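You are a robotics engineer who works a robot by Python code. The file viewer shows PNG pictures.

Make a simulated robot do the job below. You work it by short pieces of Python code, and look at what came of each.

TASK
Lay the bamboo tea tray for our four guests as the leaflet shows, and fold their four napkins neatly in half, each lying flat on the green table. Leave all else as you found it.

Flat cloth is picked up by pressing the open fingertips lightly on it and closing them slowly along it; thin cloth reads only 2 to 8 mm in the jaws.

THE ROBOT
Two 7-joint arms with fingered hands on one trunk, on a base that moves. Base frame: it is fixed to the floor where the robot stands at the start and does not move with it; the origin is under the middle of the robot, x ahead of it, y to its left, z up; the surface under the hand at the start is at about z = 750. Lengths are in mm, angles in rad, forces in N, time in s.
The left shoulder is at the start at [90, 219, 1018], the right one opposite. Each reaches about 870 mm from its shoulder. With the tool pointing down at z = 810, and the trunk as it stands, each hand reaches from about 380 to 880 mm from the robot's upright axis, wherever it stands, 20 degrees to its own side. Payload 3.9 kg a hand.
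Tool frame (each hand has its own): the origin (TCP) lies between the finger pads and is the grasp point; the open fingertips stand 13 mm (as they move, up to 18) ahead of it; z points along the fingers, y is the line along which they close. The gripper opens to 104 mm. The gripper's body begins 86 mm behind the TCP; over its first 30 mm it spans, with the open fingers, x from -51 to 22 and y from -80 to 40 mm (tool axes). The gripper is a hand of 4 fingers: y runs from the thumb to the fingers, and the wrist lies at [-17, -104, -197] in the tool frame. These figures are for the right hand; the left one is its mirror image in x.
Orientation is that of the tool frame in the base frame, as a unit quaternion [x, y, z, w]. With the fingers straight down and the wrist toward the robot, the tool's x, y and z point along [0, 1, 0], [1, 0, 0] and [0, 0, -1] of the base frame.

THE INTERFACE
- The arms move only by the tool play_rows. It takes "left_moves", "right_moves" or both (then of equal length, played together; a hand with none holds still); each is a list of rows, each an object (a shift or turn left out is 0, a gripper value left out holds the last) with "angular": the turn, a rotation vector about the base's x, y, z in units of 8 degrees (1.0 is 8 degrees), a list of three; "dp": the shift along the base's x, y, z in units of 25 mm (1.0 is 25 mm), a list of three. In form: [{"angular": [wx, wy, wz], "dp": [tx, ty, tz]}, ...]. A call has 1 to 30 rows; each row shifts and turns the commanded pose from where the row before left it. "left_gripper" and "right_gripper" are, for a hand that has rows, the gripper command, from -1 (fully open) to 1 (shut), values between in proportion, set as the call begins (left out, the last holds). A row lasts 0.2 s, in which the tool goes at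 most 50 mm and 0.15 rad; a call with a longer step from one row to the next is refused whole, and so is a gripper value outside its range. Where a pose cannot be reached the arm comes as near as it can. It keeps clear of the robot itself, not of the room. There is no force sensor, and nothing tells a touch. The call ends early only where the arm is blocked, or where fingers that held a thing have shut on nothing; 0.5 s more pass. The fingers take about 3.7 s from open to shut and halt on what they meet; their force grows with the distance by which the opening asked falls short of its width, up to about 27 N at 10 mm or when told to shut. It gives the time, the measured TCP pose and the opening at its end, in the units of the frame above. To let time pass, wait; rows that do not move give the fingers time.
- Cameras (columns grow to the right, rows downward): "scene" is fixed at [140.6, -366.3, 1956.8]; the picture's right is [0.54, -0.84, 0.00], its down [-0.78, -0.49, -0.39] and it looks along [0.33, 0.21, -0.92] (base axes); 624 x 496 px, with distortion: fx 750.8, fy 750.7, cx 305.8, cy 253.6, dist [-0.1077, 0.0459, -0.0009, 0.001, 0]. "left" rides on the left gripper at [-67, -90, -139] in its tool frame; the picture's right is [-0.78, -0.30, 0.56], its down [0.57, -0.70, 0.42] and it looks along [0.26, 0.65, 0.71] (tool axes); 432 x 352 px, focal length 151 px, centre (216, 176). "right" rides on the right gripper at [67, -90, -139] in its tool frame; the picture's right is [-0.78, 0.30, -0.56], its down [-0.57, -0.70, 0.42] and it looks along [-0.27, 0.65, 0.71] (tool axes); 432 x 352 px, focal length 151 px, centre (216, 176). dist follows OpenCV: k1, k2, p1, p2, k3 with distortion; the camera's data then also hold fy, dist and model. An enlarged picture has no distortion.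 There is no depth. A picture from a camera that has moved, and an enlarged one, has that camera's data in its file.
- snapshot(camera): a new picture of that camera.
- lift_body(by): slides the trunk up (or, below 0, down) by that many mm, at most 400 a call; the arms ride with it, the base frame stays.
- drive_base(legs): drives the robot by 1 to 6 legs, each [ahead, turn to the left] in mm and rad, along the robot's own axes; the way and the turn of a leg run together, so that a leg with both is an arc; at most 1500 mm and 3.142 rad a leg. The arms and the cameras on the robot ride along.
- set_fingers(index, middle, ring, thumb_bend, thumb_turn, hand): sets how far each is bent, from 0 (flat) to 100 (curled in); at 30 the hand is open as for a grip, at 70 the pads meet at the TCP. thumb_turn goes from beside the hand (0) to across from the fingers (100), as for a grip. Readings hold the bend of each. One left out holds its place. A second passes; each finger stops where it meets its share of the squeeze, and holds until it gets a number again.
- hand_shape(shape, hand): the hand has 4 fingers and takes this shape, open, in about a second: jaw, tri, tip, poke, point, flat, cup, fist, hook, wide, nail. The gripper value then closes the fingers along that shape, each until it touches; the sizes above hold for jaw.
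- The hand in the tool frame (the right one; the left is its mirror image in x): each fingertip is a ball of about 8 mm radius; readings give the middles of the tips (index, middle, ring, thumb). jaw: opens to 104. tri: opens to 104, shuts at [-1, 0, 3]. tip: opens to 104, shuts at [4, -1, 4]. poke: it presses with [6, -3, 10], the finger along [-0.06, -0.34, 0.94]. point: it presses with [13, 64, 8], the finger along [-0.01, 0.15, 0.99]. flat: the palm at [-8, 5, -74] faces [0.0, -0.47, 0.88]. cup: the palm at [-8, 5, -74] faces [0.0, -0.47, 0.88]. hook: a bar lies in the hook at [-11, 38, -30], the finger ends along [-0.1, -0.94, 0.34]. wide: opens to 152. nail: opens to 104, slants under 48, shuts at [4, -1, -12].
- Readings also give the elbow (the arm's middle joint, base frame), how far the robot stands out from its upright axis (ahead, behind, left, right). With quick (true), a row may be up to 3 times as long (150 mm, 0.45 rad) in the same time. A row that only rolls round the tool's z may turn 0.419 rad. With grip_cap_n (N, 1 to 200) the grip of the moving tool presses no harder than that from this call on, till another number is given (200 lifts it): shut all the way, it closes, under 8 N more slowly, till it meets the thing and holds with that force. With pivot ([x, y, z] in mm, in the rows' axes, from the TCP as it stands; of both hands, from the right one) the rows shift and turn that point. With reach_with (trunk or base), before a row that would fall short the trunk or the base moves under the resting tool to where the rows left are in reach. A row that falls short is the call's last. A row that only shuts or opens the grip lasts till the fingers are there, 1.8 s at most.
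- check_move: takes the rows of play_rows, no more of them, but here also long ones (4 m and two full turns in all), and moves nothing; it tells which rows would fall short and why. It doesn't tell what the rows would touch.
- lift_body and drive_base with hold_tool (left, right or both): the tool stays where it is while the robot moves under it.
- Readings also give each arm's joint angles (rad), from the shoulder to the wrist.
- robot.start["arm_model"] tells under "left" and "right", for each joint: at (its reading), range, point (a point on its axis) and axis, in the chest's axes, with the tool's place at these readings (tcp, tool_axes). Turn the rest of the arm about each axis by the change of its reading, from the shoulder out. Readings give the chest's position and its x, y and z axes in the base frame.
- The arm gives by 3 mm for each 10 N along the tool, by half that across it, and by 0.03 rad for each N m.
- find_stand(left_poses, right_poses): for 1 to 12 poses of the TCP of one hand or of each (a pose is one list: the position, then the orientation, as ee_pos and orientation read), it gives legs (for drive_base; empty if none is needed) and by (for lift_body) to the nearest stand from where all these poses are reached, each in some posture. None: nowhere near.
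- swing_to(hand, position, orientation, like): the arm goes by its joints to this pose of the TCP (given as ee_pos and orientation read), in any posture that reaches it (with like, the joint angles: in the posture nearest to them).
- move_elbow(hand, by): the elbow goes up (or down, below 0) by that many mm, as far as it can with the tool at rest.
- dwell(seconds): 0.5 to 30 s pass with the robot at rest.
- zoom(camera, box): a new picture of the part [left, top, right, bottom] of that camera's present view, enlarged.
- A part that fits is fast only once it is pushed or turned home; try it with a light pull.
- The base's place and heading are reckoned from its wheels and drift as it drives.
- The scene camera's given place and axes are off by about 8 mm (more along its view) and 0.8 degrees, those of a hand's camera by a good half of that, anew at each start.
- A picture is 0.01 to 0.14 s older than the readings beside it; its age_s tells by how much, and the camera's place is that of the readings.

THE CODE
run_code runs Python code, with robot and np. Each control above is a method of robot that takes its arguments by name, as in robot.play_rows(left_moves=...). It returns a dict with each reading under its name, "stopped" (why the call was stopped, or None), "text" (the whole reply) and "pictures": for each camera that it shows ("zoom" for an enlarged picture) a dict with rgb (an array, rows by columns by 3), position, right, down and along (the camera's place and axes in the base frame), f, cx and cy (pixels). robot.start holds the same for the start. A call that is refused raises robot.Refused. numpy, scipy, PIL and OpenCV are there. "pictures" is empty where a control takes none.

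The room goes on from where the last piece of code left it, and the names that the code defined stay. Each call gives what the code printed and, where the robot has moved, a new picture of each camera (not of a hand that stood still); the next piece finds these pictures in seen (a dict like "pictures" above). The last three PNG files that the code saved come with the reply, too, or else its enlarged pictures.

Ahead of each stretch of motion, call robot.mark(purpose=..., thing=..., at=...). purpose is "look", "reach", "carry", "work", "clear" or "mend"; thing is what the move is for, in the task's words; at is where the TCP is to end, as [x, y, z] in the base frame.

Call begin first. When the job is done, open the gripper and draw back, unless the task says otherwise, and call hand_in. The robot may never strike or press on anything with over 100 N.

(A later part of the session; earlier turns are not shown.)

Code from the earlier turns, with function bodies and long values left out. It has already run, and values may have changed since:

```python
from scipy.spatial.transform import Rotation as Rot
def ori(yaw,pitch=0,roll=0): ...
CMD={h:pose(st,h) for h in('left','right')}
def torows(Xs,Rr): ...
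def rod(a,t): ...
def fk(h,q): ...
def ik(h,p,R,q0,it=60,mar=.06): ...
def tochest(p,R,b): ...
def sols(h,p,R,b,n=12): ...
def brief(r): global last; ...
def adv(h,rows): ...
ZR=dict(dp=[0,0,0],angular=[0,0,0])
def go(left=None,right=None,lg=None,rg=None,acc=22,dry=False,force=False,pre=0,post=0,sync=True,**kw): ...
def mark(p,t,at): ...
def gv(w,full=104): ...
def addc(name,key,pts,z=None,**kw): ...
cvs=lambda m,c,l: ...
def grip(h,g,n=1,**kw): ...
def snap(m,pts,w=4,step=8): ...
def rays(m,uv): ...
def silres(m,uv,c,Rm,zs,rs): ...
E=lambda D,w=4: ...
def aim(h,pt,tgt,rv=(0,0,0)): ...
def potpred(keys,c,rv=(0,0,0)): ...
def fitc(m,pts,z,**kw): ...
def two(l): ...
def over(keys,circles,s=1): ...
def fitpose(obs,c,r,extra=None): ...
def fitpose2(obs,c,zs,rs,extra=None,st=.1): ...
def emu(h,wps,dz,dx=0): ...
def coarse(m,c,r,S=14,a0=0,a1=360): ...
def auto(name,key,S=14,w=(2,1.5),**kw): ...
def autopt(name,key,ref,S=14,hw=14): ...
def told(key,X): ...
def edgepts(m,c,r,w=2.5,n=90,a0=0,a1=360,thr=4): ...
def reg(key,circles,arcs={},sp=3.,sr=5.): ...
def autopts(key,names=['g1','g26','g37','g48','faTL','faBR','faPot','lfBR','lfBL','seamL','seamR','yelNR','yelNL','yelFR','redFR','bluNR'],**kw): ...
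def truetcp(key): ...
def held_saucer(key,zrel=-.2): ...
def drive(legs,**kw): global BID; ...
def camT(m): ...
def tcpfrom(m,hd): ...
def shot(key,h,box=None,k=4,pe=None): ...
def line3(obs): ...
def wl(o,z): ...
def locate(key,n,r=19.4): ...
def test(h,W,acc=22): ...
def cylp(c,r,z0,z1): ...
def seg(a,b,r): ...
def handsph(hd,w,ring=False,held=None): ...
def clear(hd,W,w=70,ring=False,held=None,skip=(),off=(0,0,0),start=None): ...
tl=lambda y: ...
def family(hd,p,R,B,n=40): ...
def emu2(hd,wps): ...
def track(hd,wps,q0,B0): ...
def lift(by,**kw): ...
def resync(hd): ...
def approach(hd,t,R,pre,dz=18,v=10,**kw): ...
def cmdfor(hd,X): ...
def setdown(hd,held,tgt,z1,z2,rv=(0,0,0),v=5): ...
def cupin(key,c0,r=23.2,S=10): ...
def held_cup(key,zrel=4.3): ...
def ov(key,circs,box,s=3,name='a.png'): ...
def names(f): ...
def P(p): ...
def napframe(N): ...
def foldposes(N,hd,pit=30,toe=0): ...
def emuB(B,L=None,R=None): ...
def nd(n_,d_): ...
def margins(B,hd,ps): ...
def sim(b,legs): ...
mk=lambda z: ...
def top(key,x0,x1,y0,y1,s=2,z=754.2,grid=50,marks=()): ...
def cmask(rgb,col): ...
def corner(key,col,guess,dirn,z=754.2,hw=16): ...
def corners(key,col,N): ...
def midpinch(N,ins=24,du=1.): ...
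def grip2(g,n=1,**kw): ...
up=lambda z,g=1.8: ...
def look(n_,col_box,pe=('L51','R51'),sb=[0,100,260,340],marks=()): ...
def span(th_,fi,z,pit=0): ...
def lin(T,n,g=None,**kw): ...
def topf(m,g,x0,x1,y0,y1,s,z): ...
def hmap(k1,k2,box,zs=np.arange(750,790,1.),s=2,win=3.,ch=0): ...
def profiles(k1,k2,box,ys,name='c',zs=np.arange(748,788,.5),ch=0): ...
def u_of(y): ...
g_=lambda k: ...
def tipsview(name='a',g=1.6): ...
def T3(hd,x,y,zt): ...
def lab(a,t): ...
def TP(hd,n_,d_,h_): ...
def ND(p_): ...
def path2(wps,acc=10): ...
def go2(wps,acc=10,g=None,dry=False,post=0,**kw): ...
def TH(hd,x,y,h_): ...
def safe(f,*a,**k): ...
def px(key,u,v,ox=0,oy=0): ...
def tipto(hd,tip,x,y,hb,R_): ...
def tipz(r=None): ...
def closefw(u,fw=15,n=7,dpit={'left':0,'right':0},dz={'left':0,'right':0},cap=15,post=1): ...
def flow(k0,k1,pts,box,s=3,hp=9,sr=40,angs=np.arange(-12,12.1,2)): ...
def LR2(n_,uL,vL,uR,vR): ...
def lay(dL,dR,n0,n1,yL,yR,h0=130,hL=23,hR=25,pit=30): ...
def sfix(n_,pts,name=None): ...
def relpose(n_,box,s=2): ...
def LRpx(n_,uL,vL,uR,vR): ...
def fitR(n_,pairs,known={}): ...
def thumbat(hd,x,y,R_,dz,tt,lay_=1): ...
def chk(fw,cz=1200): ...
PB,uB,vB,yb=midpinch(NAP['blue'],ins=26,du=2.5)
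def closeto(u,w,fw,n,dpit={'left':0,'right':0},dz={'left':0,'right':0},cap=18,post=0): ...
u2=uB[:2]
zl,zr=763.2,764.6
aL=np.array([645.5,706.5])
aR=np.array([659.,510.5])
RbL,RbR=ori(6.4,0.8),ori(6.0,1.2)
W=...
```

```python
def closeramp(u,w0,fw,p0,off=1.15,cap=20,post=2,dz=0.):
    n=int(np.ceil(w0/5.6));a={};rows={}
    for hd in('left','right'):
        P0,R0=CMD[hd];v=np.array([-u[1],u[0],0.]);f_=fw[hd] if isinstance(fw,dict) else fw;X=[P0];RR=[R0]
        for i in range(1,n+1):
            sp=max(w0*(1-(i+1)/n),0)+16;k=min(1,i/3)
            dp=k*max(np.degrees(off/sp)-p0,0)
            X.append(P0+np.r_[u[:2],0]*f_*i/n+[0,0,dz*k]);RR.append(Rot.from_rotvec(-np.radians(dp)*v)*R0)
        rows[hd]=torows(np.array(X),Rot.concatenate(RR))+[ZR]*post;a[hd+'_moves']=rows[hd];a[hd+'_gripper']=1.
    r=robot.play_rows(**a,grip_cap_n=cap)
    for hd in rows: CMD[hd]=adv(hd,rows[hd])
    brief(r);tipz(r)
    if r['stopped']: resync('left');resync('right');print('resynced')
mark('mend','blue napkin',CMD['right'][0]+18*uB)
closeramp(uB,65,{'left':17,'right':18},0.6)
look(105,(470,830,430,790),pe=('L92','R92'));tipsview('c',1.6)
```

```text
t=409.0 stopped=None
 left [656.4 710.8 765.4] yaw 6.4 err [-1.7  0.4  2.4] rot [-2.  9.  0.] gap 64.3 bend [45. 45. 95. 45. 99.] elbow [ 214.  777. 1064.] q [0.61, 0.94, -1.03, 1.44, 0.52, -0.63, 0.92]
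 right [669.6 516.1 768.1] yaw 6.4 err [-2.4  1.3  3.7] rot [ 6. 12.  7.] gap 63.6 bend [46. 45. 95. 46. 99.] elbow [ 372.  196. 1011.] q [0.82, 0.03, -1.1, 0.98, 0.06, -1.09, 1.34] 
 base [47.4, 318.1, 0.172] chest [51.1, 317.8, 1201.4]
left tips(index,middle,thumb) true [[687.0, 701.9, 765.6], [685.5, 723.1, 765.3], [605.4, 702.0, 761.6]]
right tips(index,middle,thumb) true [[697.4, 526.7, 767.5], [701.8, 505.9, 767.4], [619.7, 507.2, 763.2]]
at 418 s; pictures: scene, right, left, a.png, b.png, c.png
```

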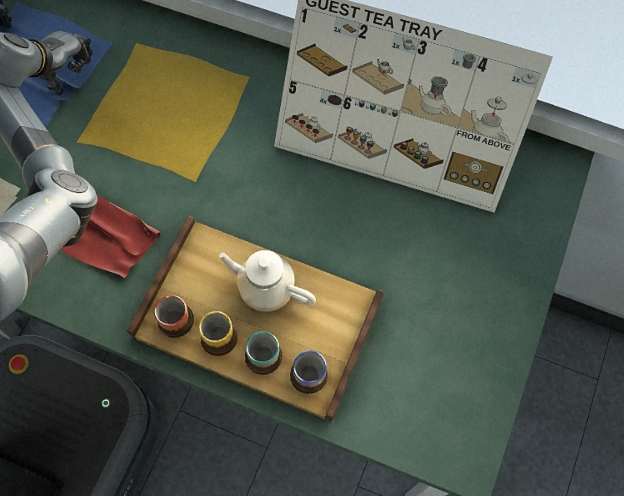

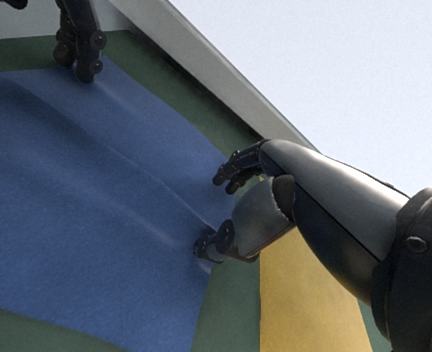

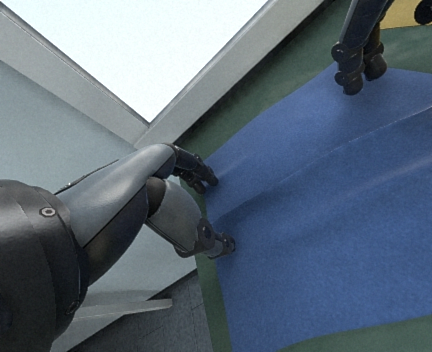

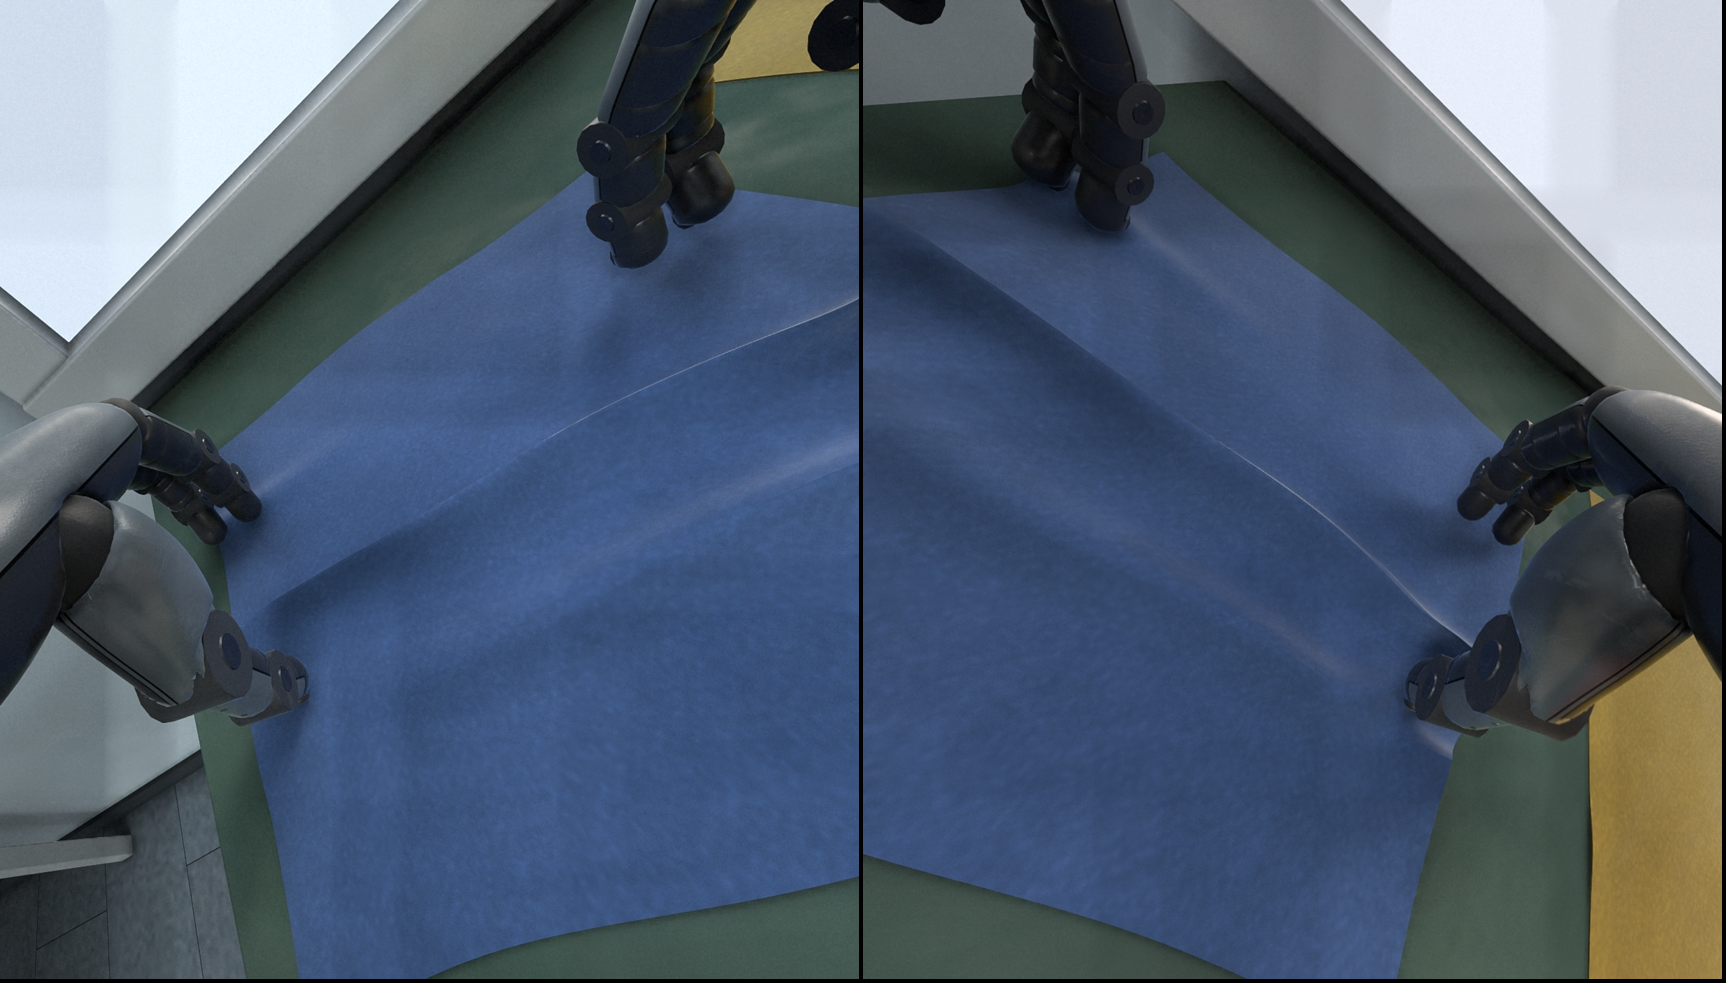

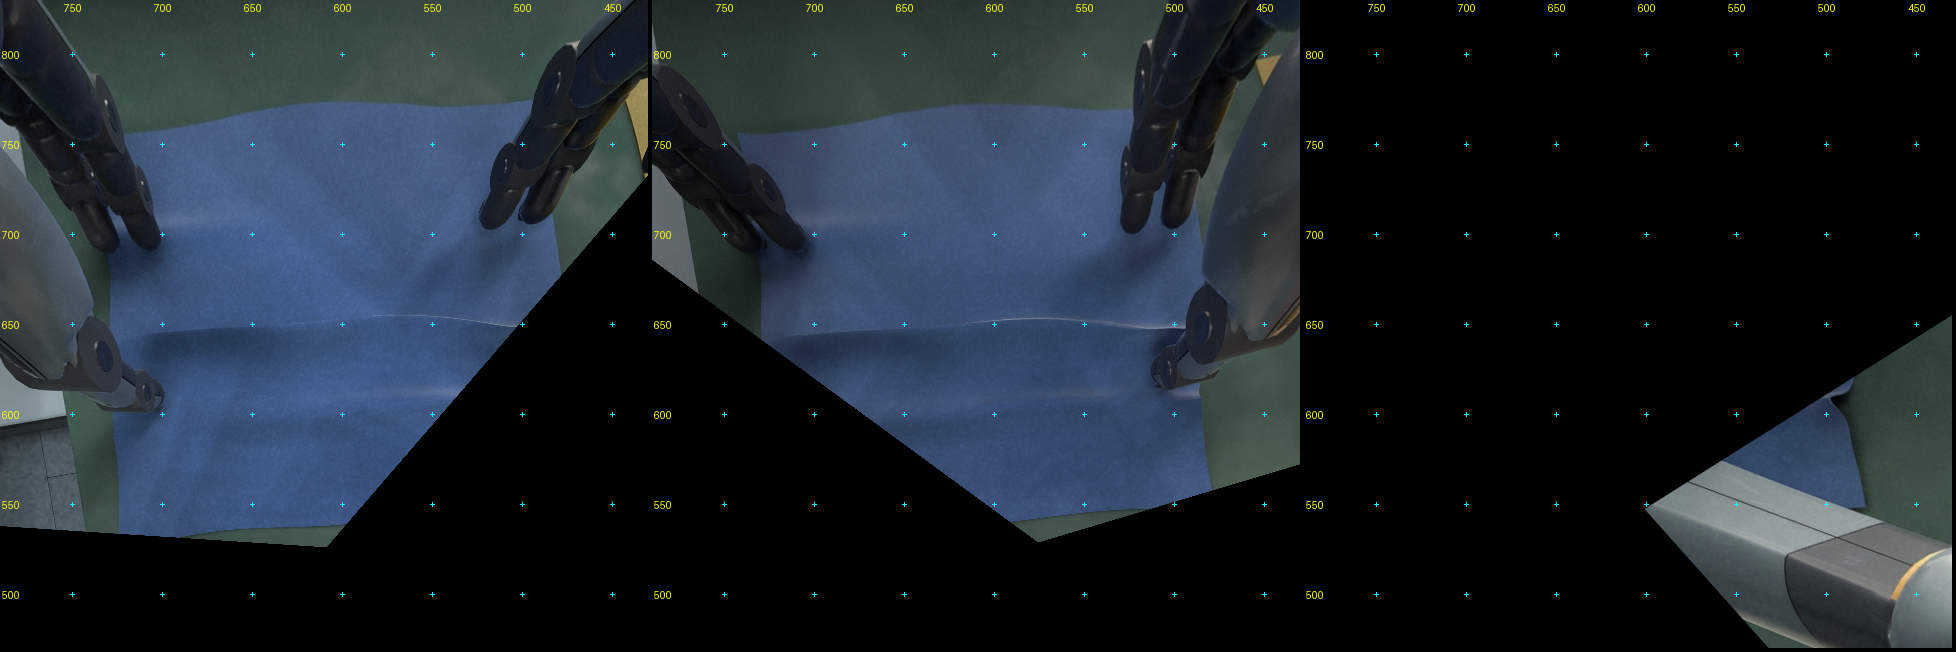

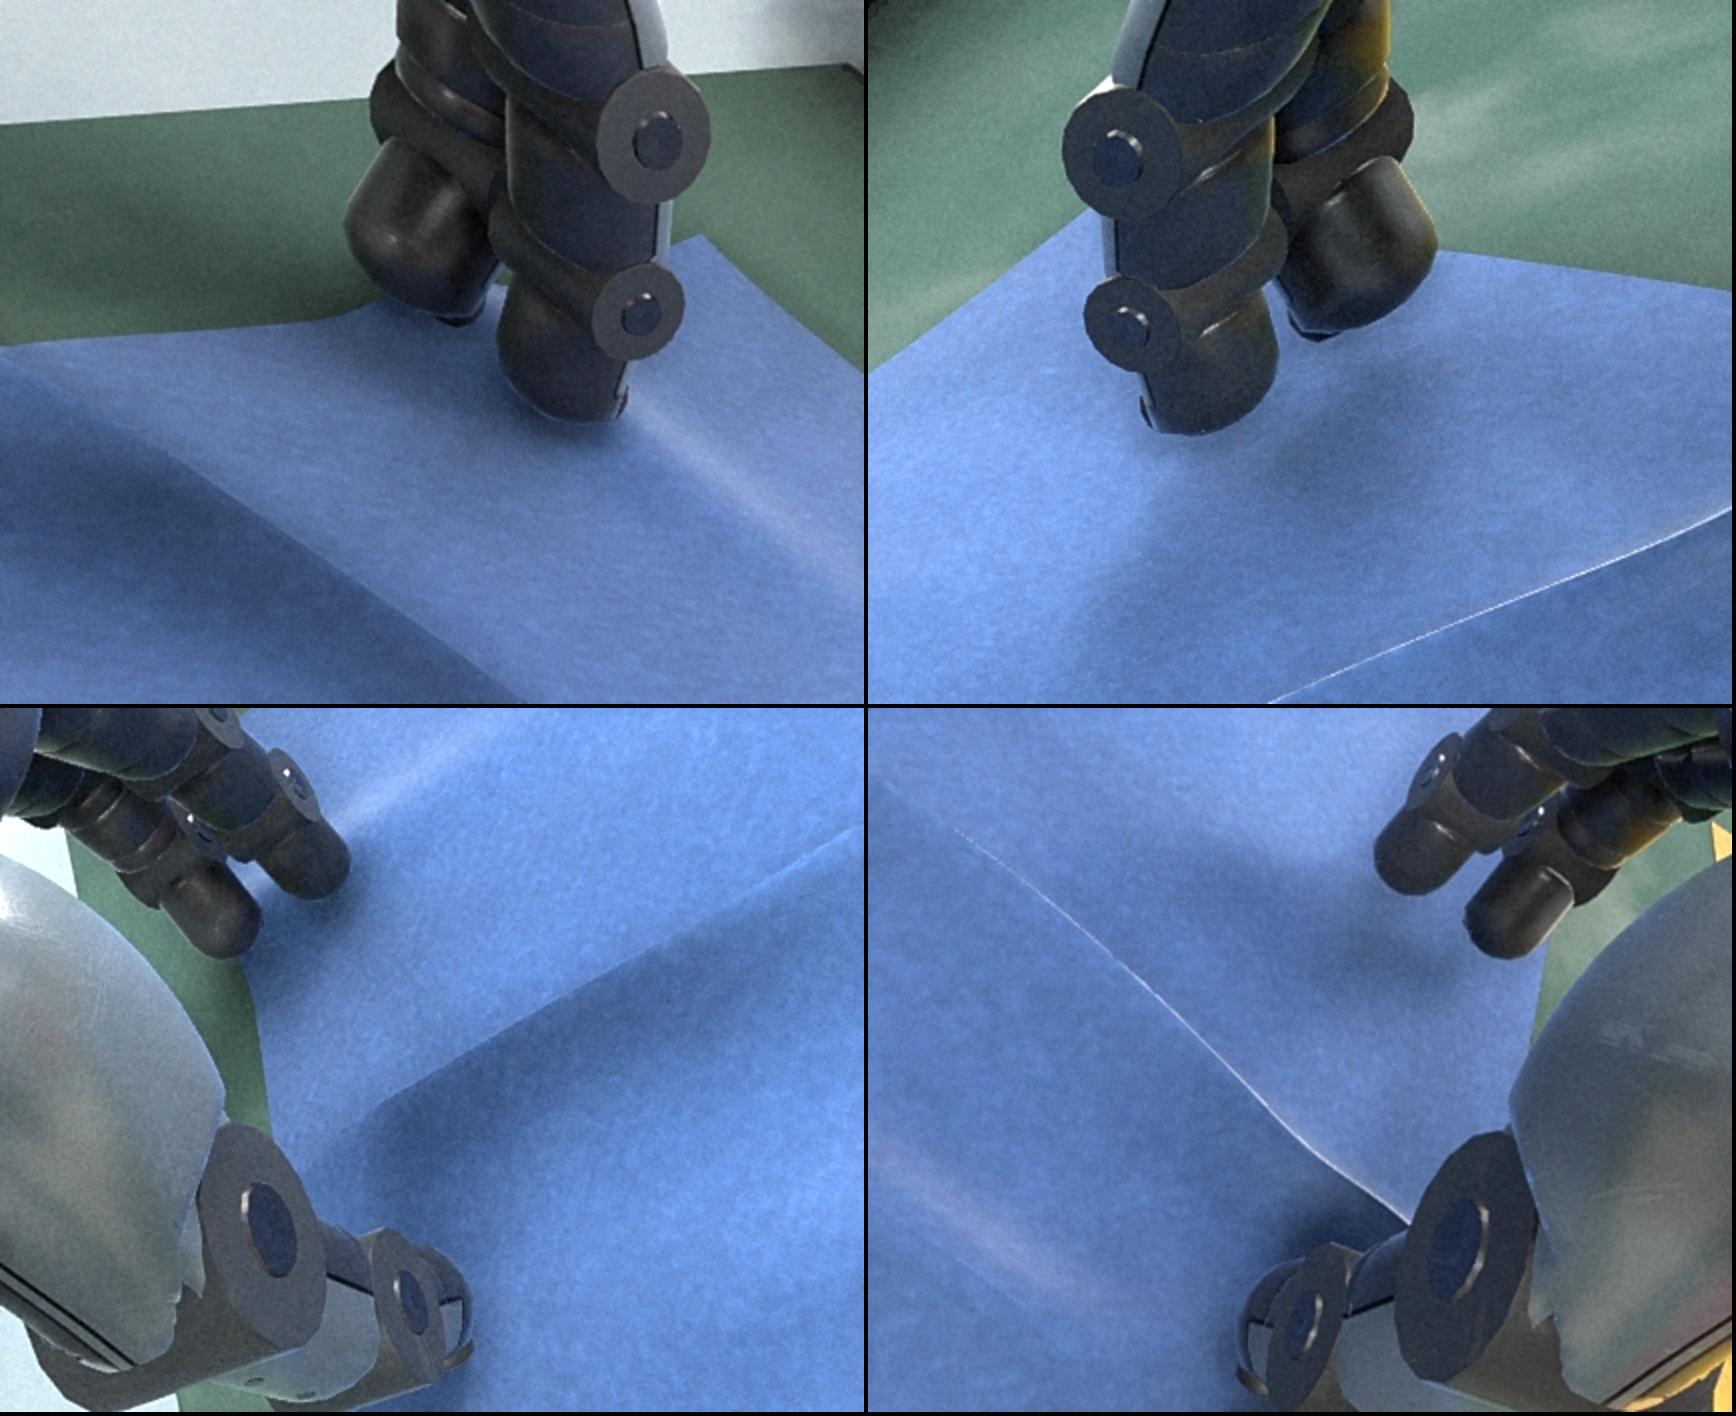

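```python
RbL,RbR=ori(6.4,1.5),ori(6.0,1.9)
cL=np.array([627.5,705.]);cR=np.array([640.5,509.8])
zl,zr=763.9,765.6
W=[(np.r_[CMD['left'][0][:2],zl+5],RbL,np.r_[CMD['right'][0][:2],zr+5],RbR,5,1),
   (T3('left',*cL,zl+4),RbL,T3('right',*cR,zr+4),RbR,3.5,1),
   (T3('left',*cL,zl),RbL,T3('right',*cR,zr),RbR,2.5,0)]
mark('mend','blue napkin',W[-1][2])
safe(go2,W,acc=10,g=gv(30),grip_cap_n=15);tipz()
look(106,(470,830,430,790),pe=('L92','R92'));tipsview('c',1.6)
```

```text
11 rows; hand distance 195.6..196.4 
t=420.6 stopped=None
 left [637.7 709.5 763.9] yaw 6.4 err [0.6 0.9 0. ] rot [-0. -1.  0.] gap 30.0 bend [ 59.  59.  95.  58. 100.] elbow [ 203.  785. 1069.] q [0.58, 0.99, -1.03, 1.52, 0.54, -0.67, 0.93]
 right [649.6 514.1 766.7] yaw 6.2 err [0.1 0.4 1.1] rot [1. 2. 3.] gap 30.6 bend [ 59.  58.  95.  58. 100.] elbow [ 367.  187. 1002.] q [0.78, 0.05, -1.09, 1.07, 0.06, -1.16, 1.33] 
 base [47.4, 318.1, 0.172] chest [53.3, 318.5, 1201.4]
left tips(index,middle,thumb) true [[651.1, 698.9, 762.7], [649.8, 719.1, 763.2], [604.4, 702.9, 762.1]]
right tips(index,middle,thumb) true [[662.5, 521.6, 763.3], [665.0, 502.4, 763.8], [617.7, 507.8, 762.9]]
at 421 s; pictures: scene, right, left, a.png, b.png, c.png
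```

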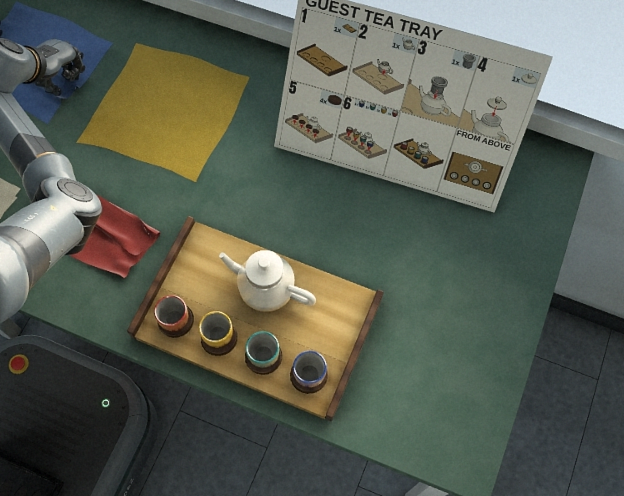

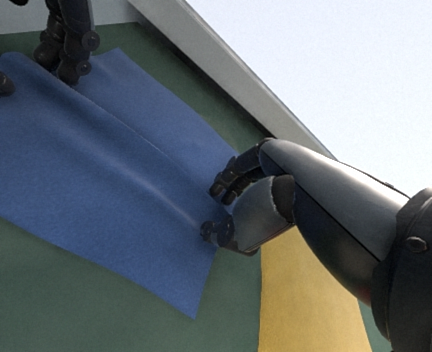

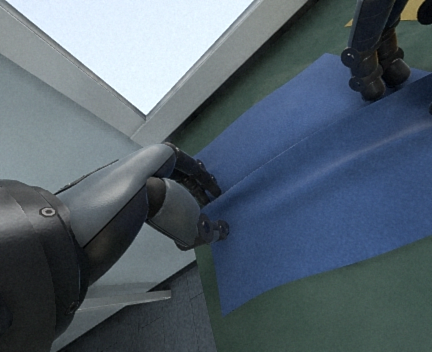

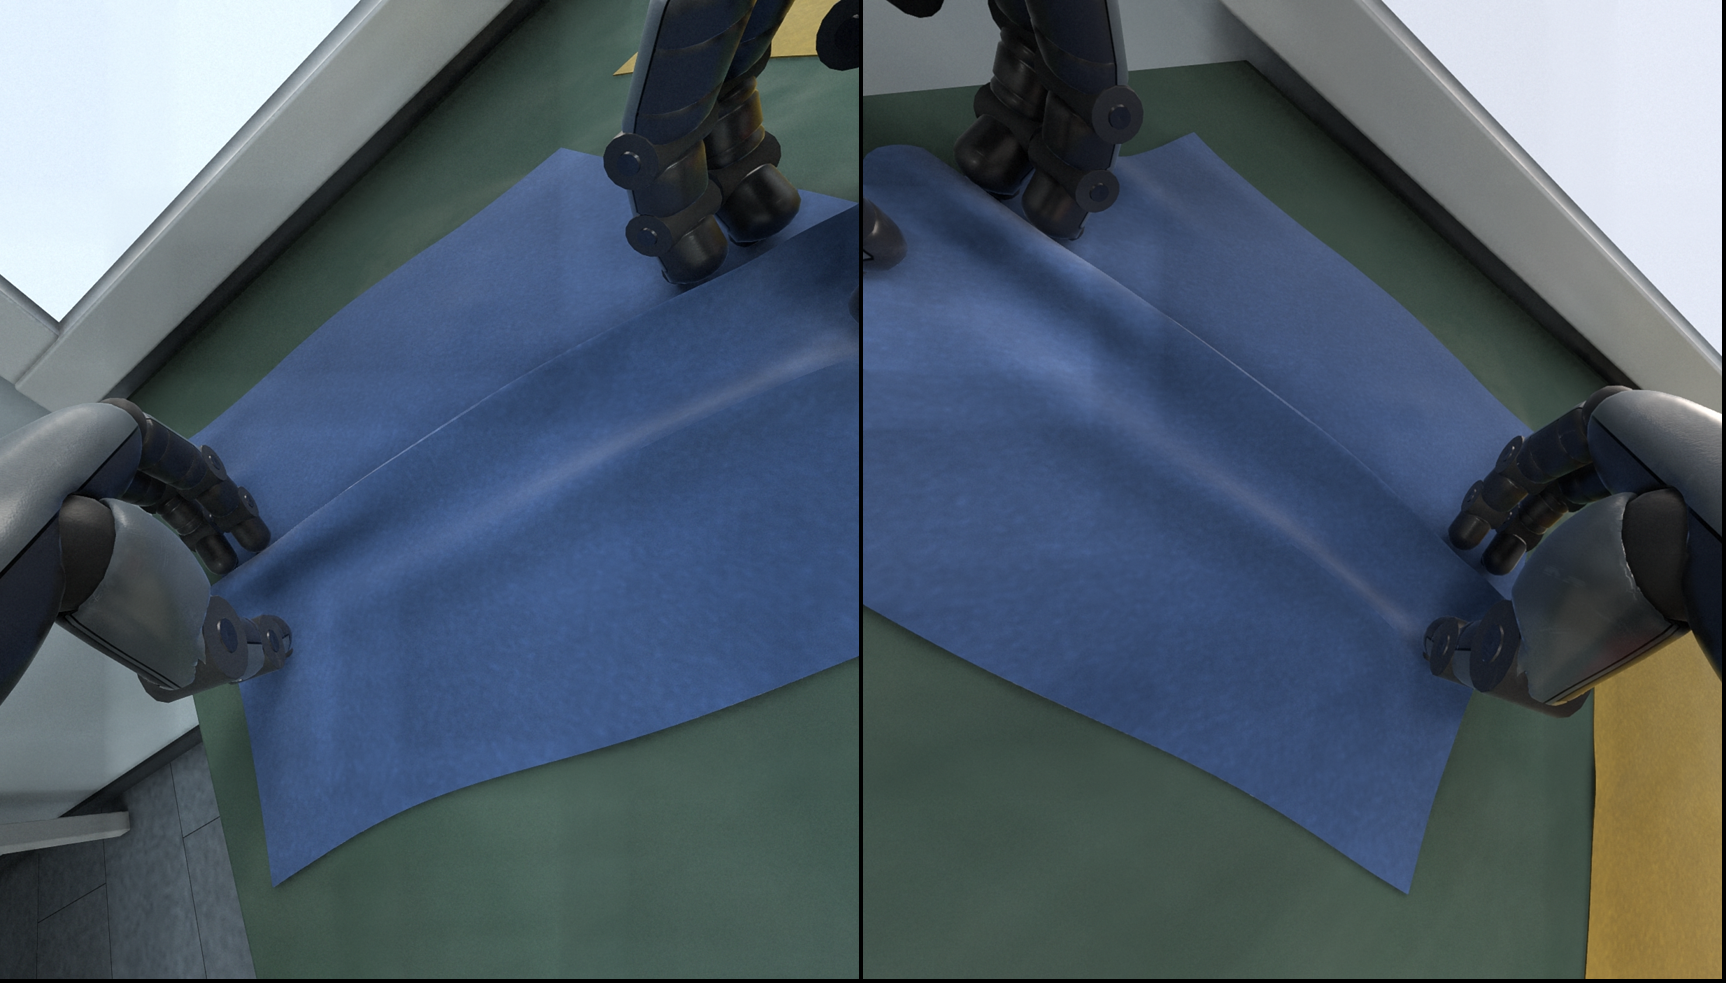

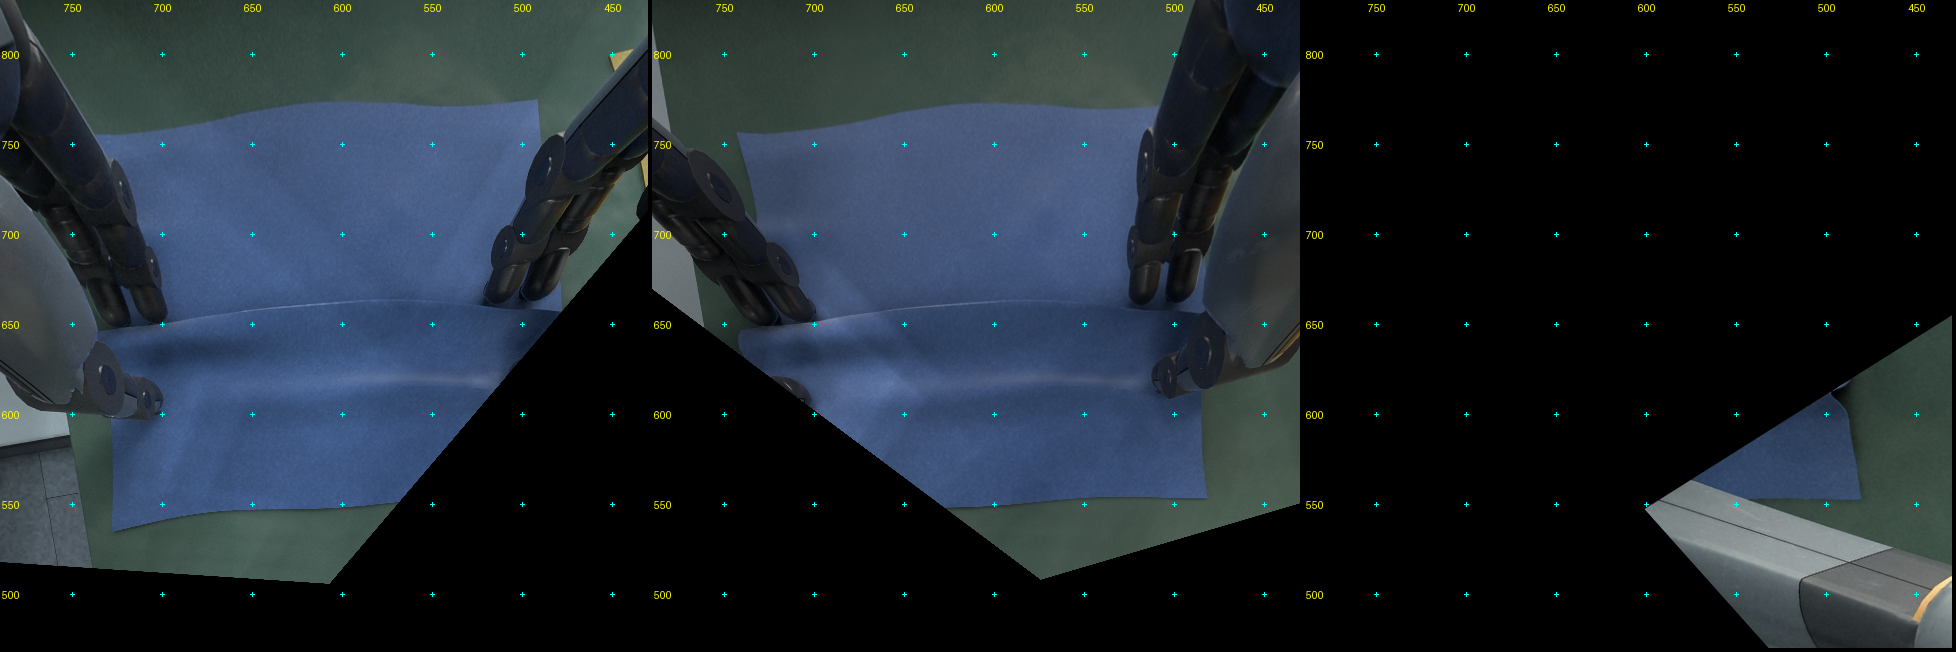

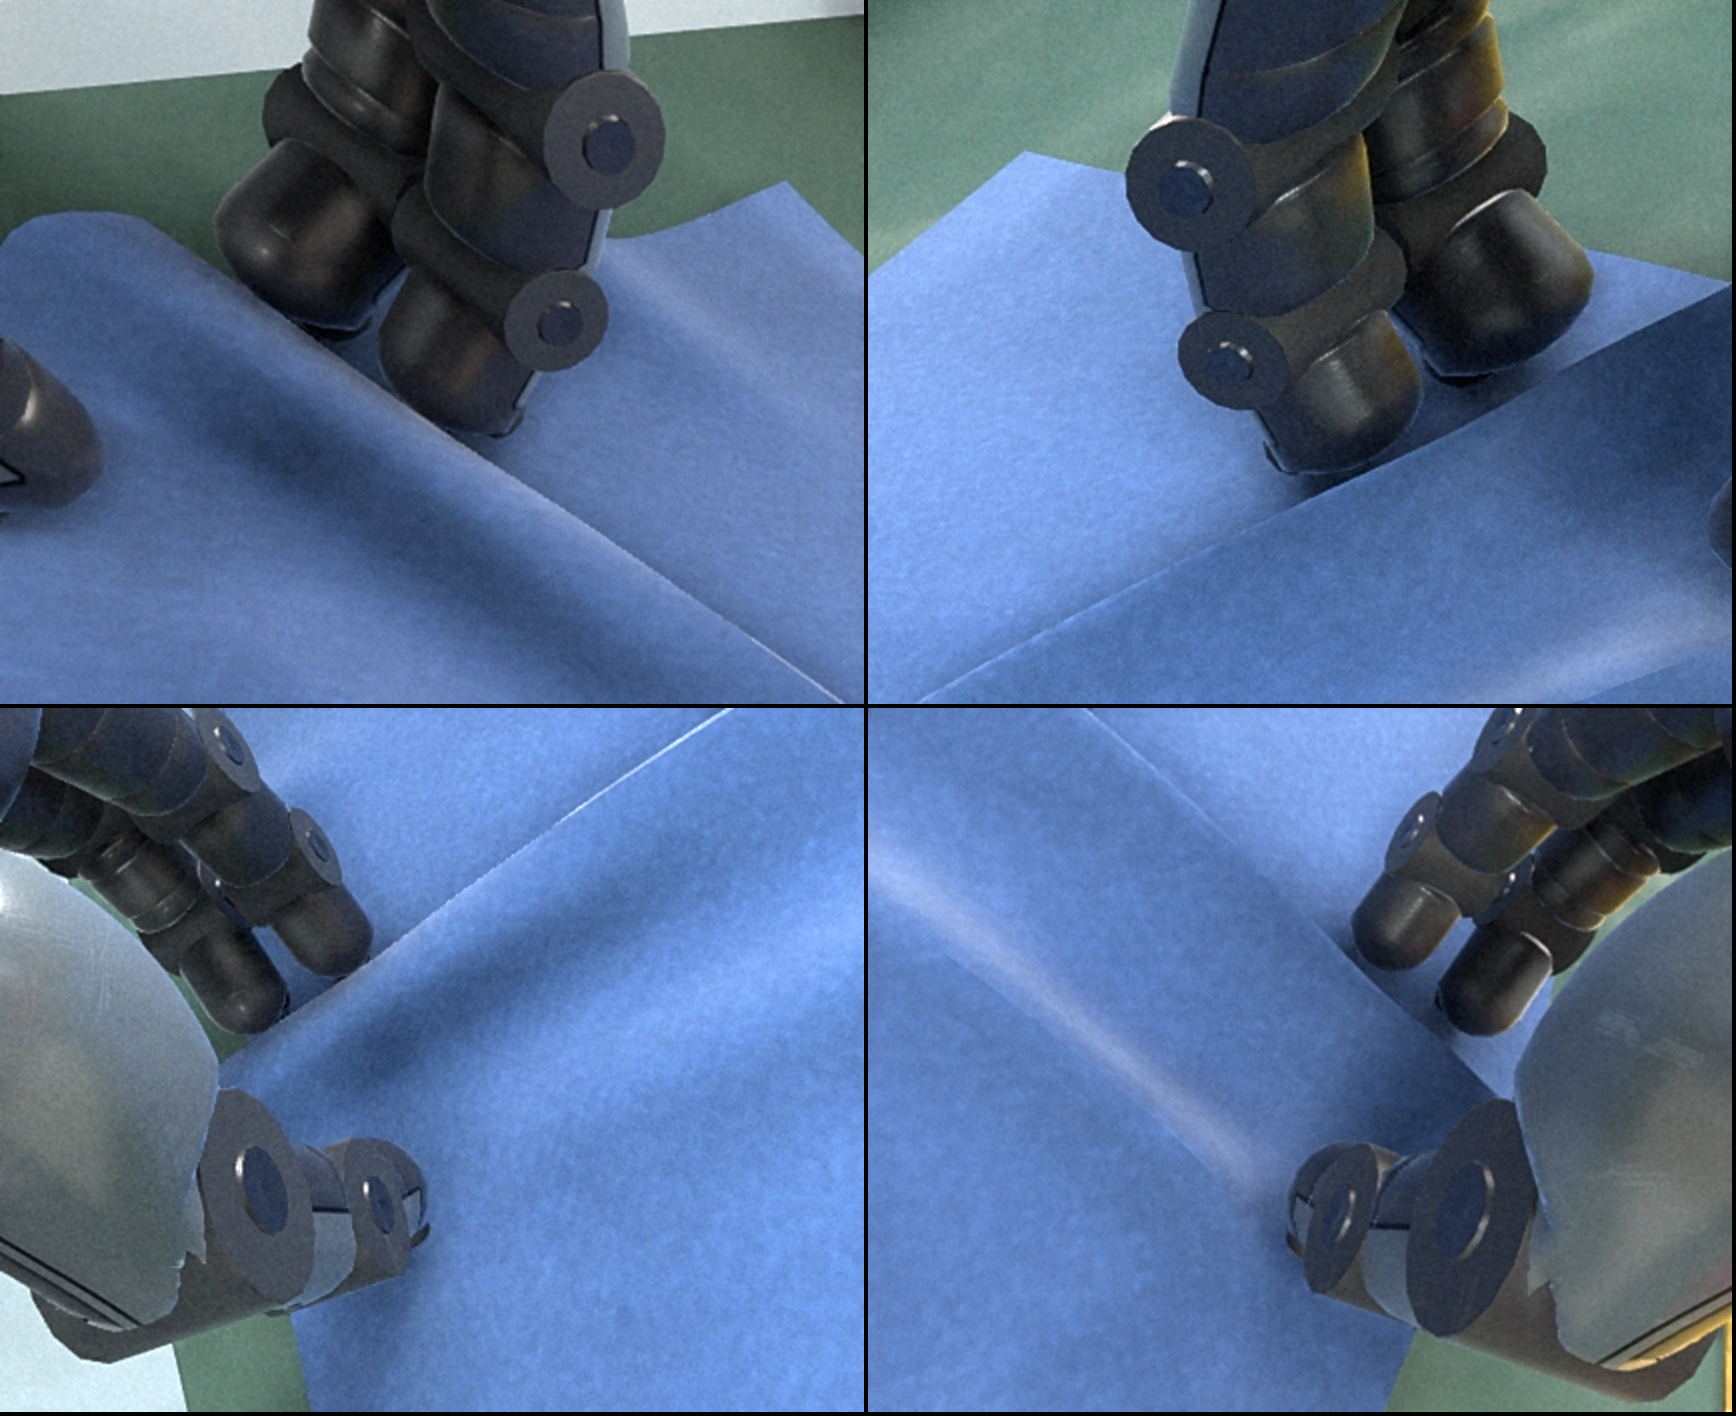

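```python
u3=np.r_[u2,0];pL,pR=CMD['left'][0].copy(),CMD['right'][0].copy()
RbL,RbR=ori(6.4,2.0),ori(6.0,2.4)
W=[(pL+[0,0,3.2]+1*u3,RbL,pR+[0,0,3.2]+1*u3,RbR,3.5,0),(pL+[0,0,3.2]+6.5*u3,RbL,pR+[0,0,3.2]+5*u3,RbR,4,0),(pL+[0,0,-.1]+6.5*u3,RbL,pR+[0,0,-.1]+5*u3,RbR,3.5,0)]
safe(go2,W,acc=12,g=gv(19));tipz()
closeto(u2,0,{'left':9,'right':8},4,dpit={'left':.8,'right':.8},cap=18,post=2)
look(107,(470,830,430,790),pe=('L92','R92'));tipsview('c',1.6)
```

```text
4 rows; hand distance 195.6..195.7 
t=421.9 stopped=None
 left [644.1 709.9 763.7] yaw 6.4 err [ 0.5  0.6 -0.1] rot [4. 1. 0.] gap 18.1 bend [ 63.  63.  95.  63. 100.] elbow [ 207.  782. 1067.] q [0.59, 0.97, -1.03, 1.49, 0.53, -0.66, 0.92]
 right [655.6 515.  766.2] yaw 6.2 err [1.1 0.7 0.7] rot [-1. -2.  3.] gap 18.9 bend [ 63.  63.  95.  63. 100.] elbow [ 368.  190. 1004.] q [0.79, 0.04, -1.1, 1.04, 0.05, -1.15, 1.33] 
 base [47.4, 318.1, 0.172] chest [53.5, 318.6, 1201.5]
left tips(index,middle,thumb) true [[652.0, 700.7, 762.0], [649.5, 719.7, 761.9], [618.4, 704.1, 763.3]]
right tips(index,middle,thumb) true [[662.4, 520.9, 762.8], [664.9, 502.1, 763.3], [631.8, 510.1, 764.2]]
t=423.6 stopped=None
 left [652.9 710.4 765.7] yaw 6.4 err [0.4 0.1 1.9] rot [-3. -2.  0.] gap 0.0 bend [ 70.  71.  99.  70. 100.] elbow [ 212.  779. 1066.] q [0.6, 0.95, -1.03, 1.46, 0.54, -0.65, 0.91]
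 right [661.2 516.5 767.8] yaw 6.2 err [-1.2  1.3  2.3] rot [5. 5. 4.] gap 0.0 bend [ 70.  71.  98.  70. 100.] elbow [ 369.  193. 1007.] q [0.81, 0.03, -1.09, 1.02, 0.05, -1.12, 1.33] 
 base [47.4, 318.1, 0.172] chest [52.4, 318.4, 1201.4]
left tips(index,middle,thumb) true [[646.9, 700.2, 762.9], [644.5, 718.7, 764.1], [633.0, 706.8, 763.0]]
right tips(index,middle,thumb) true [[653.1, 519.8, 764.4], [655.2, 501.5, 765.0], [643.0, 511.2, 763.6]]
at 424 s; pictures: scene, right, left, a.png, b.png, c.png
```

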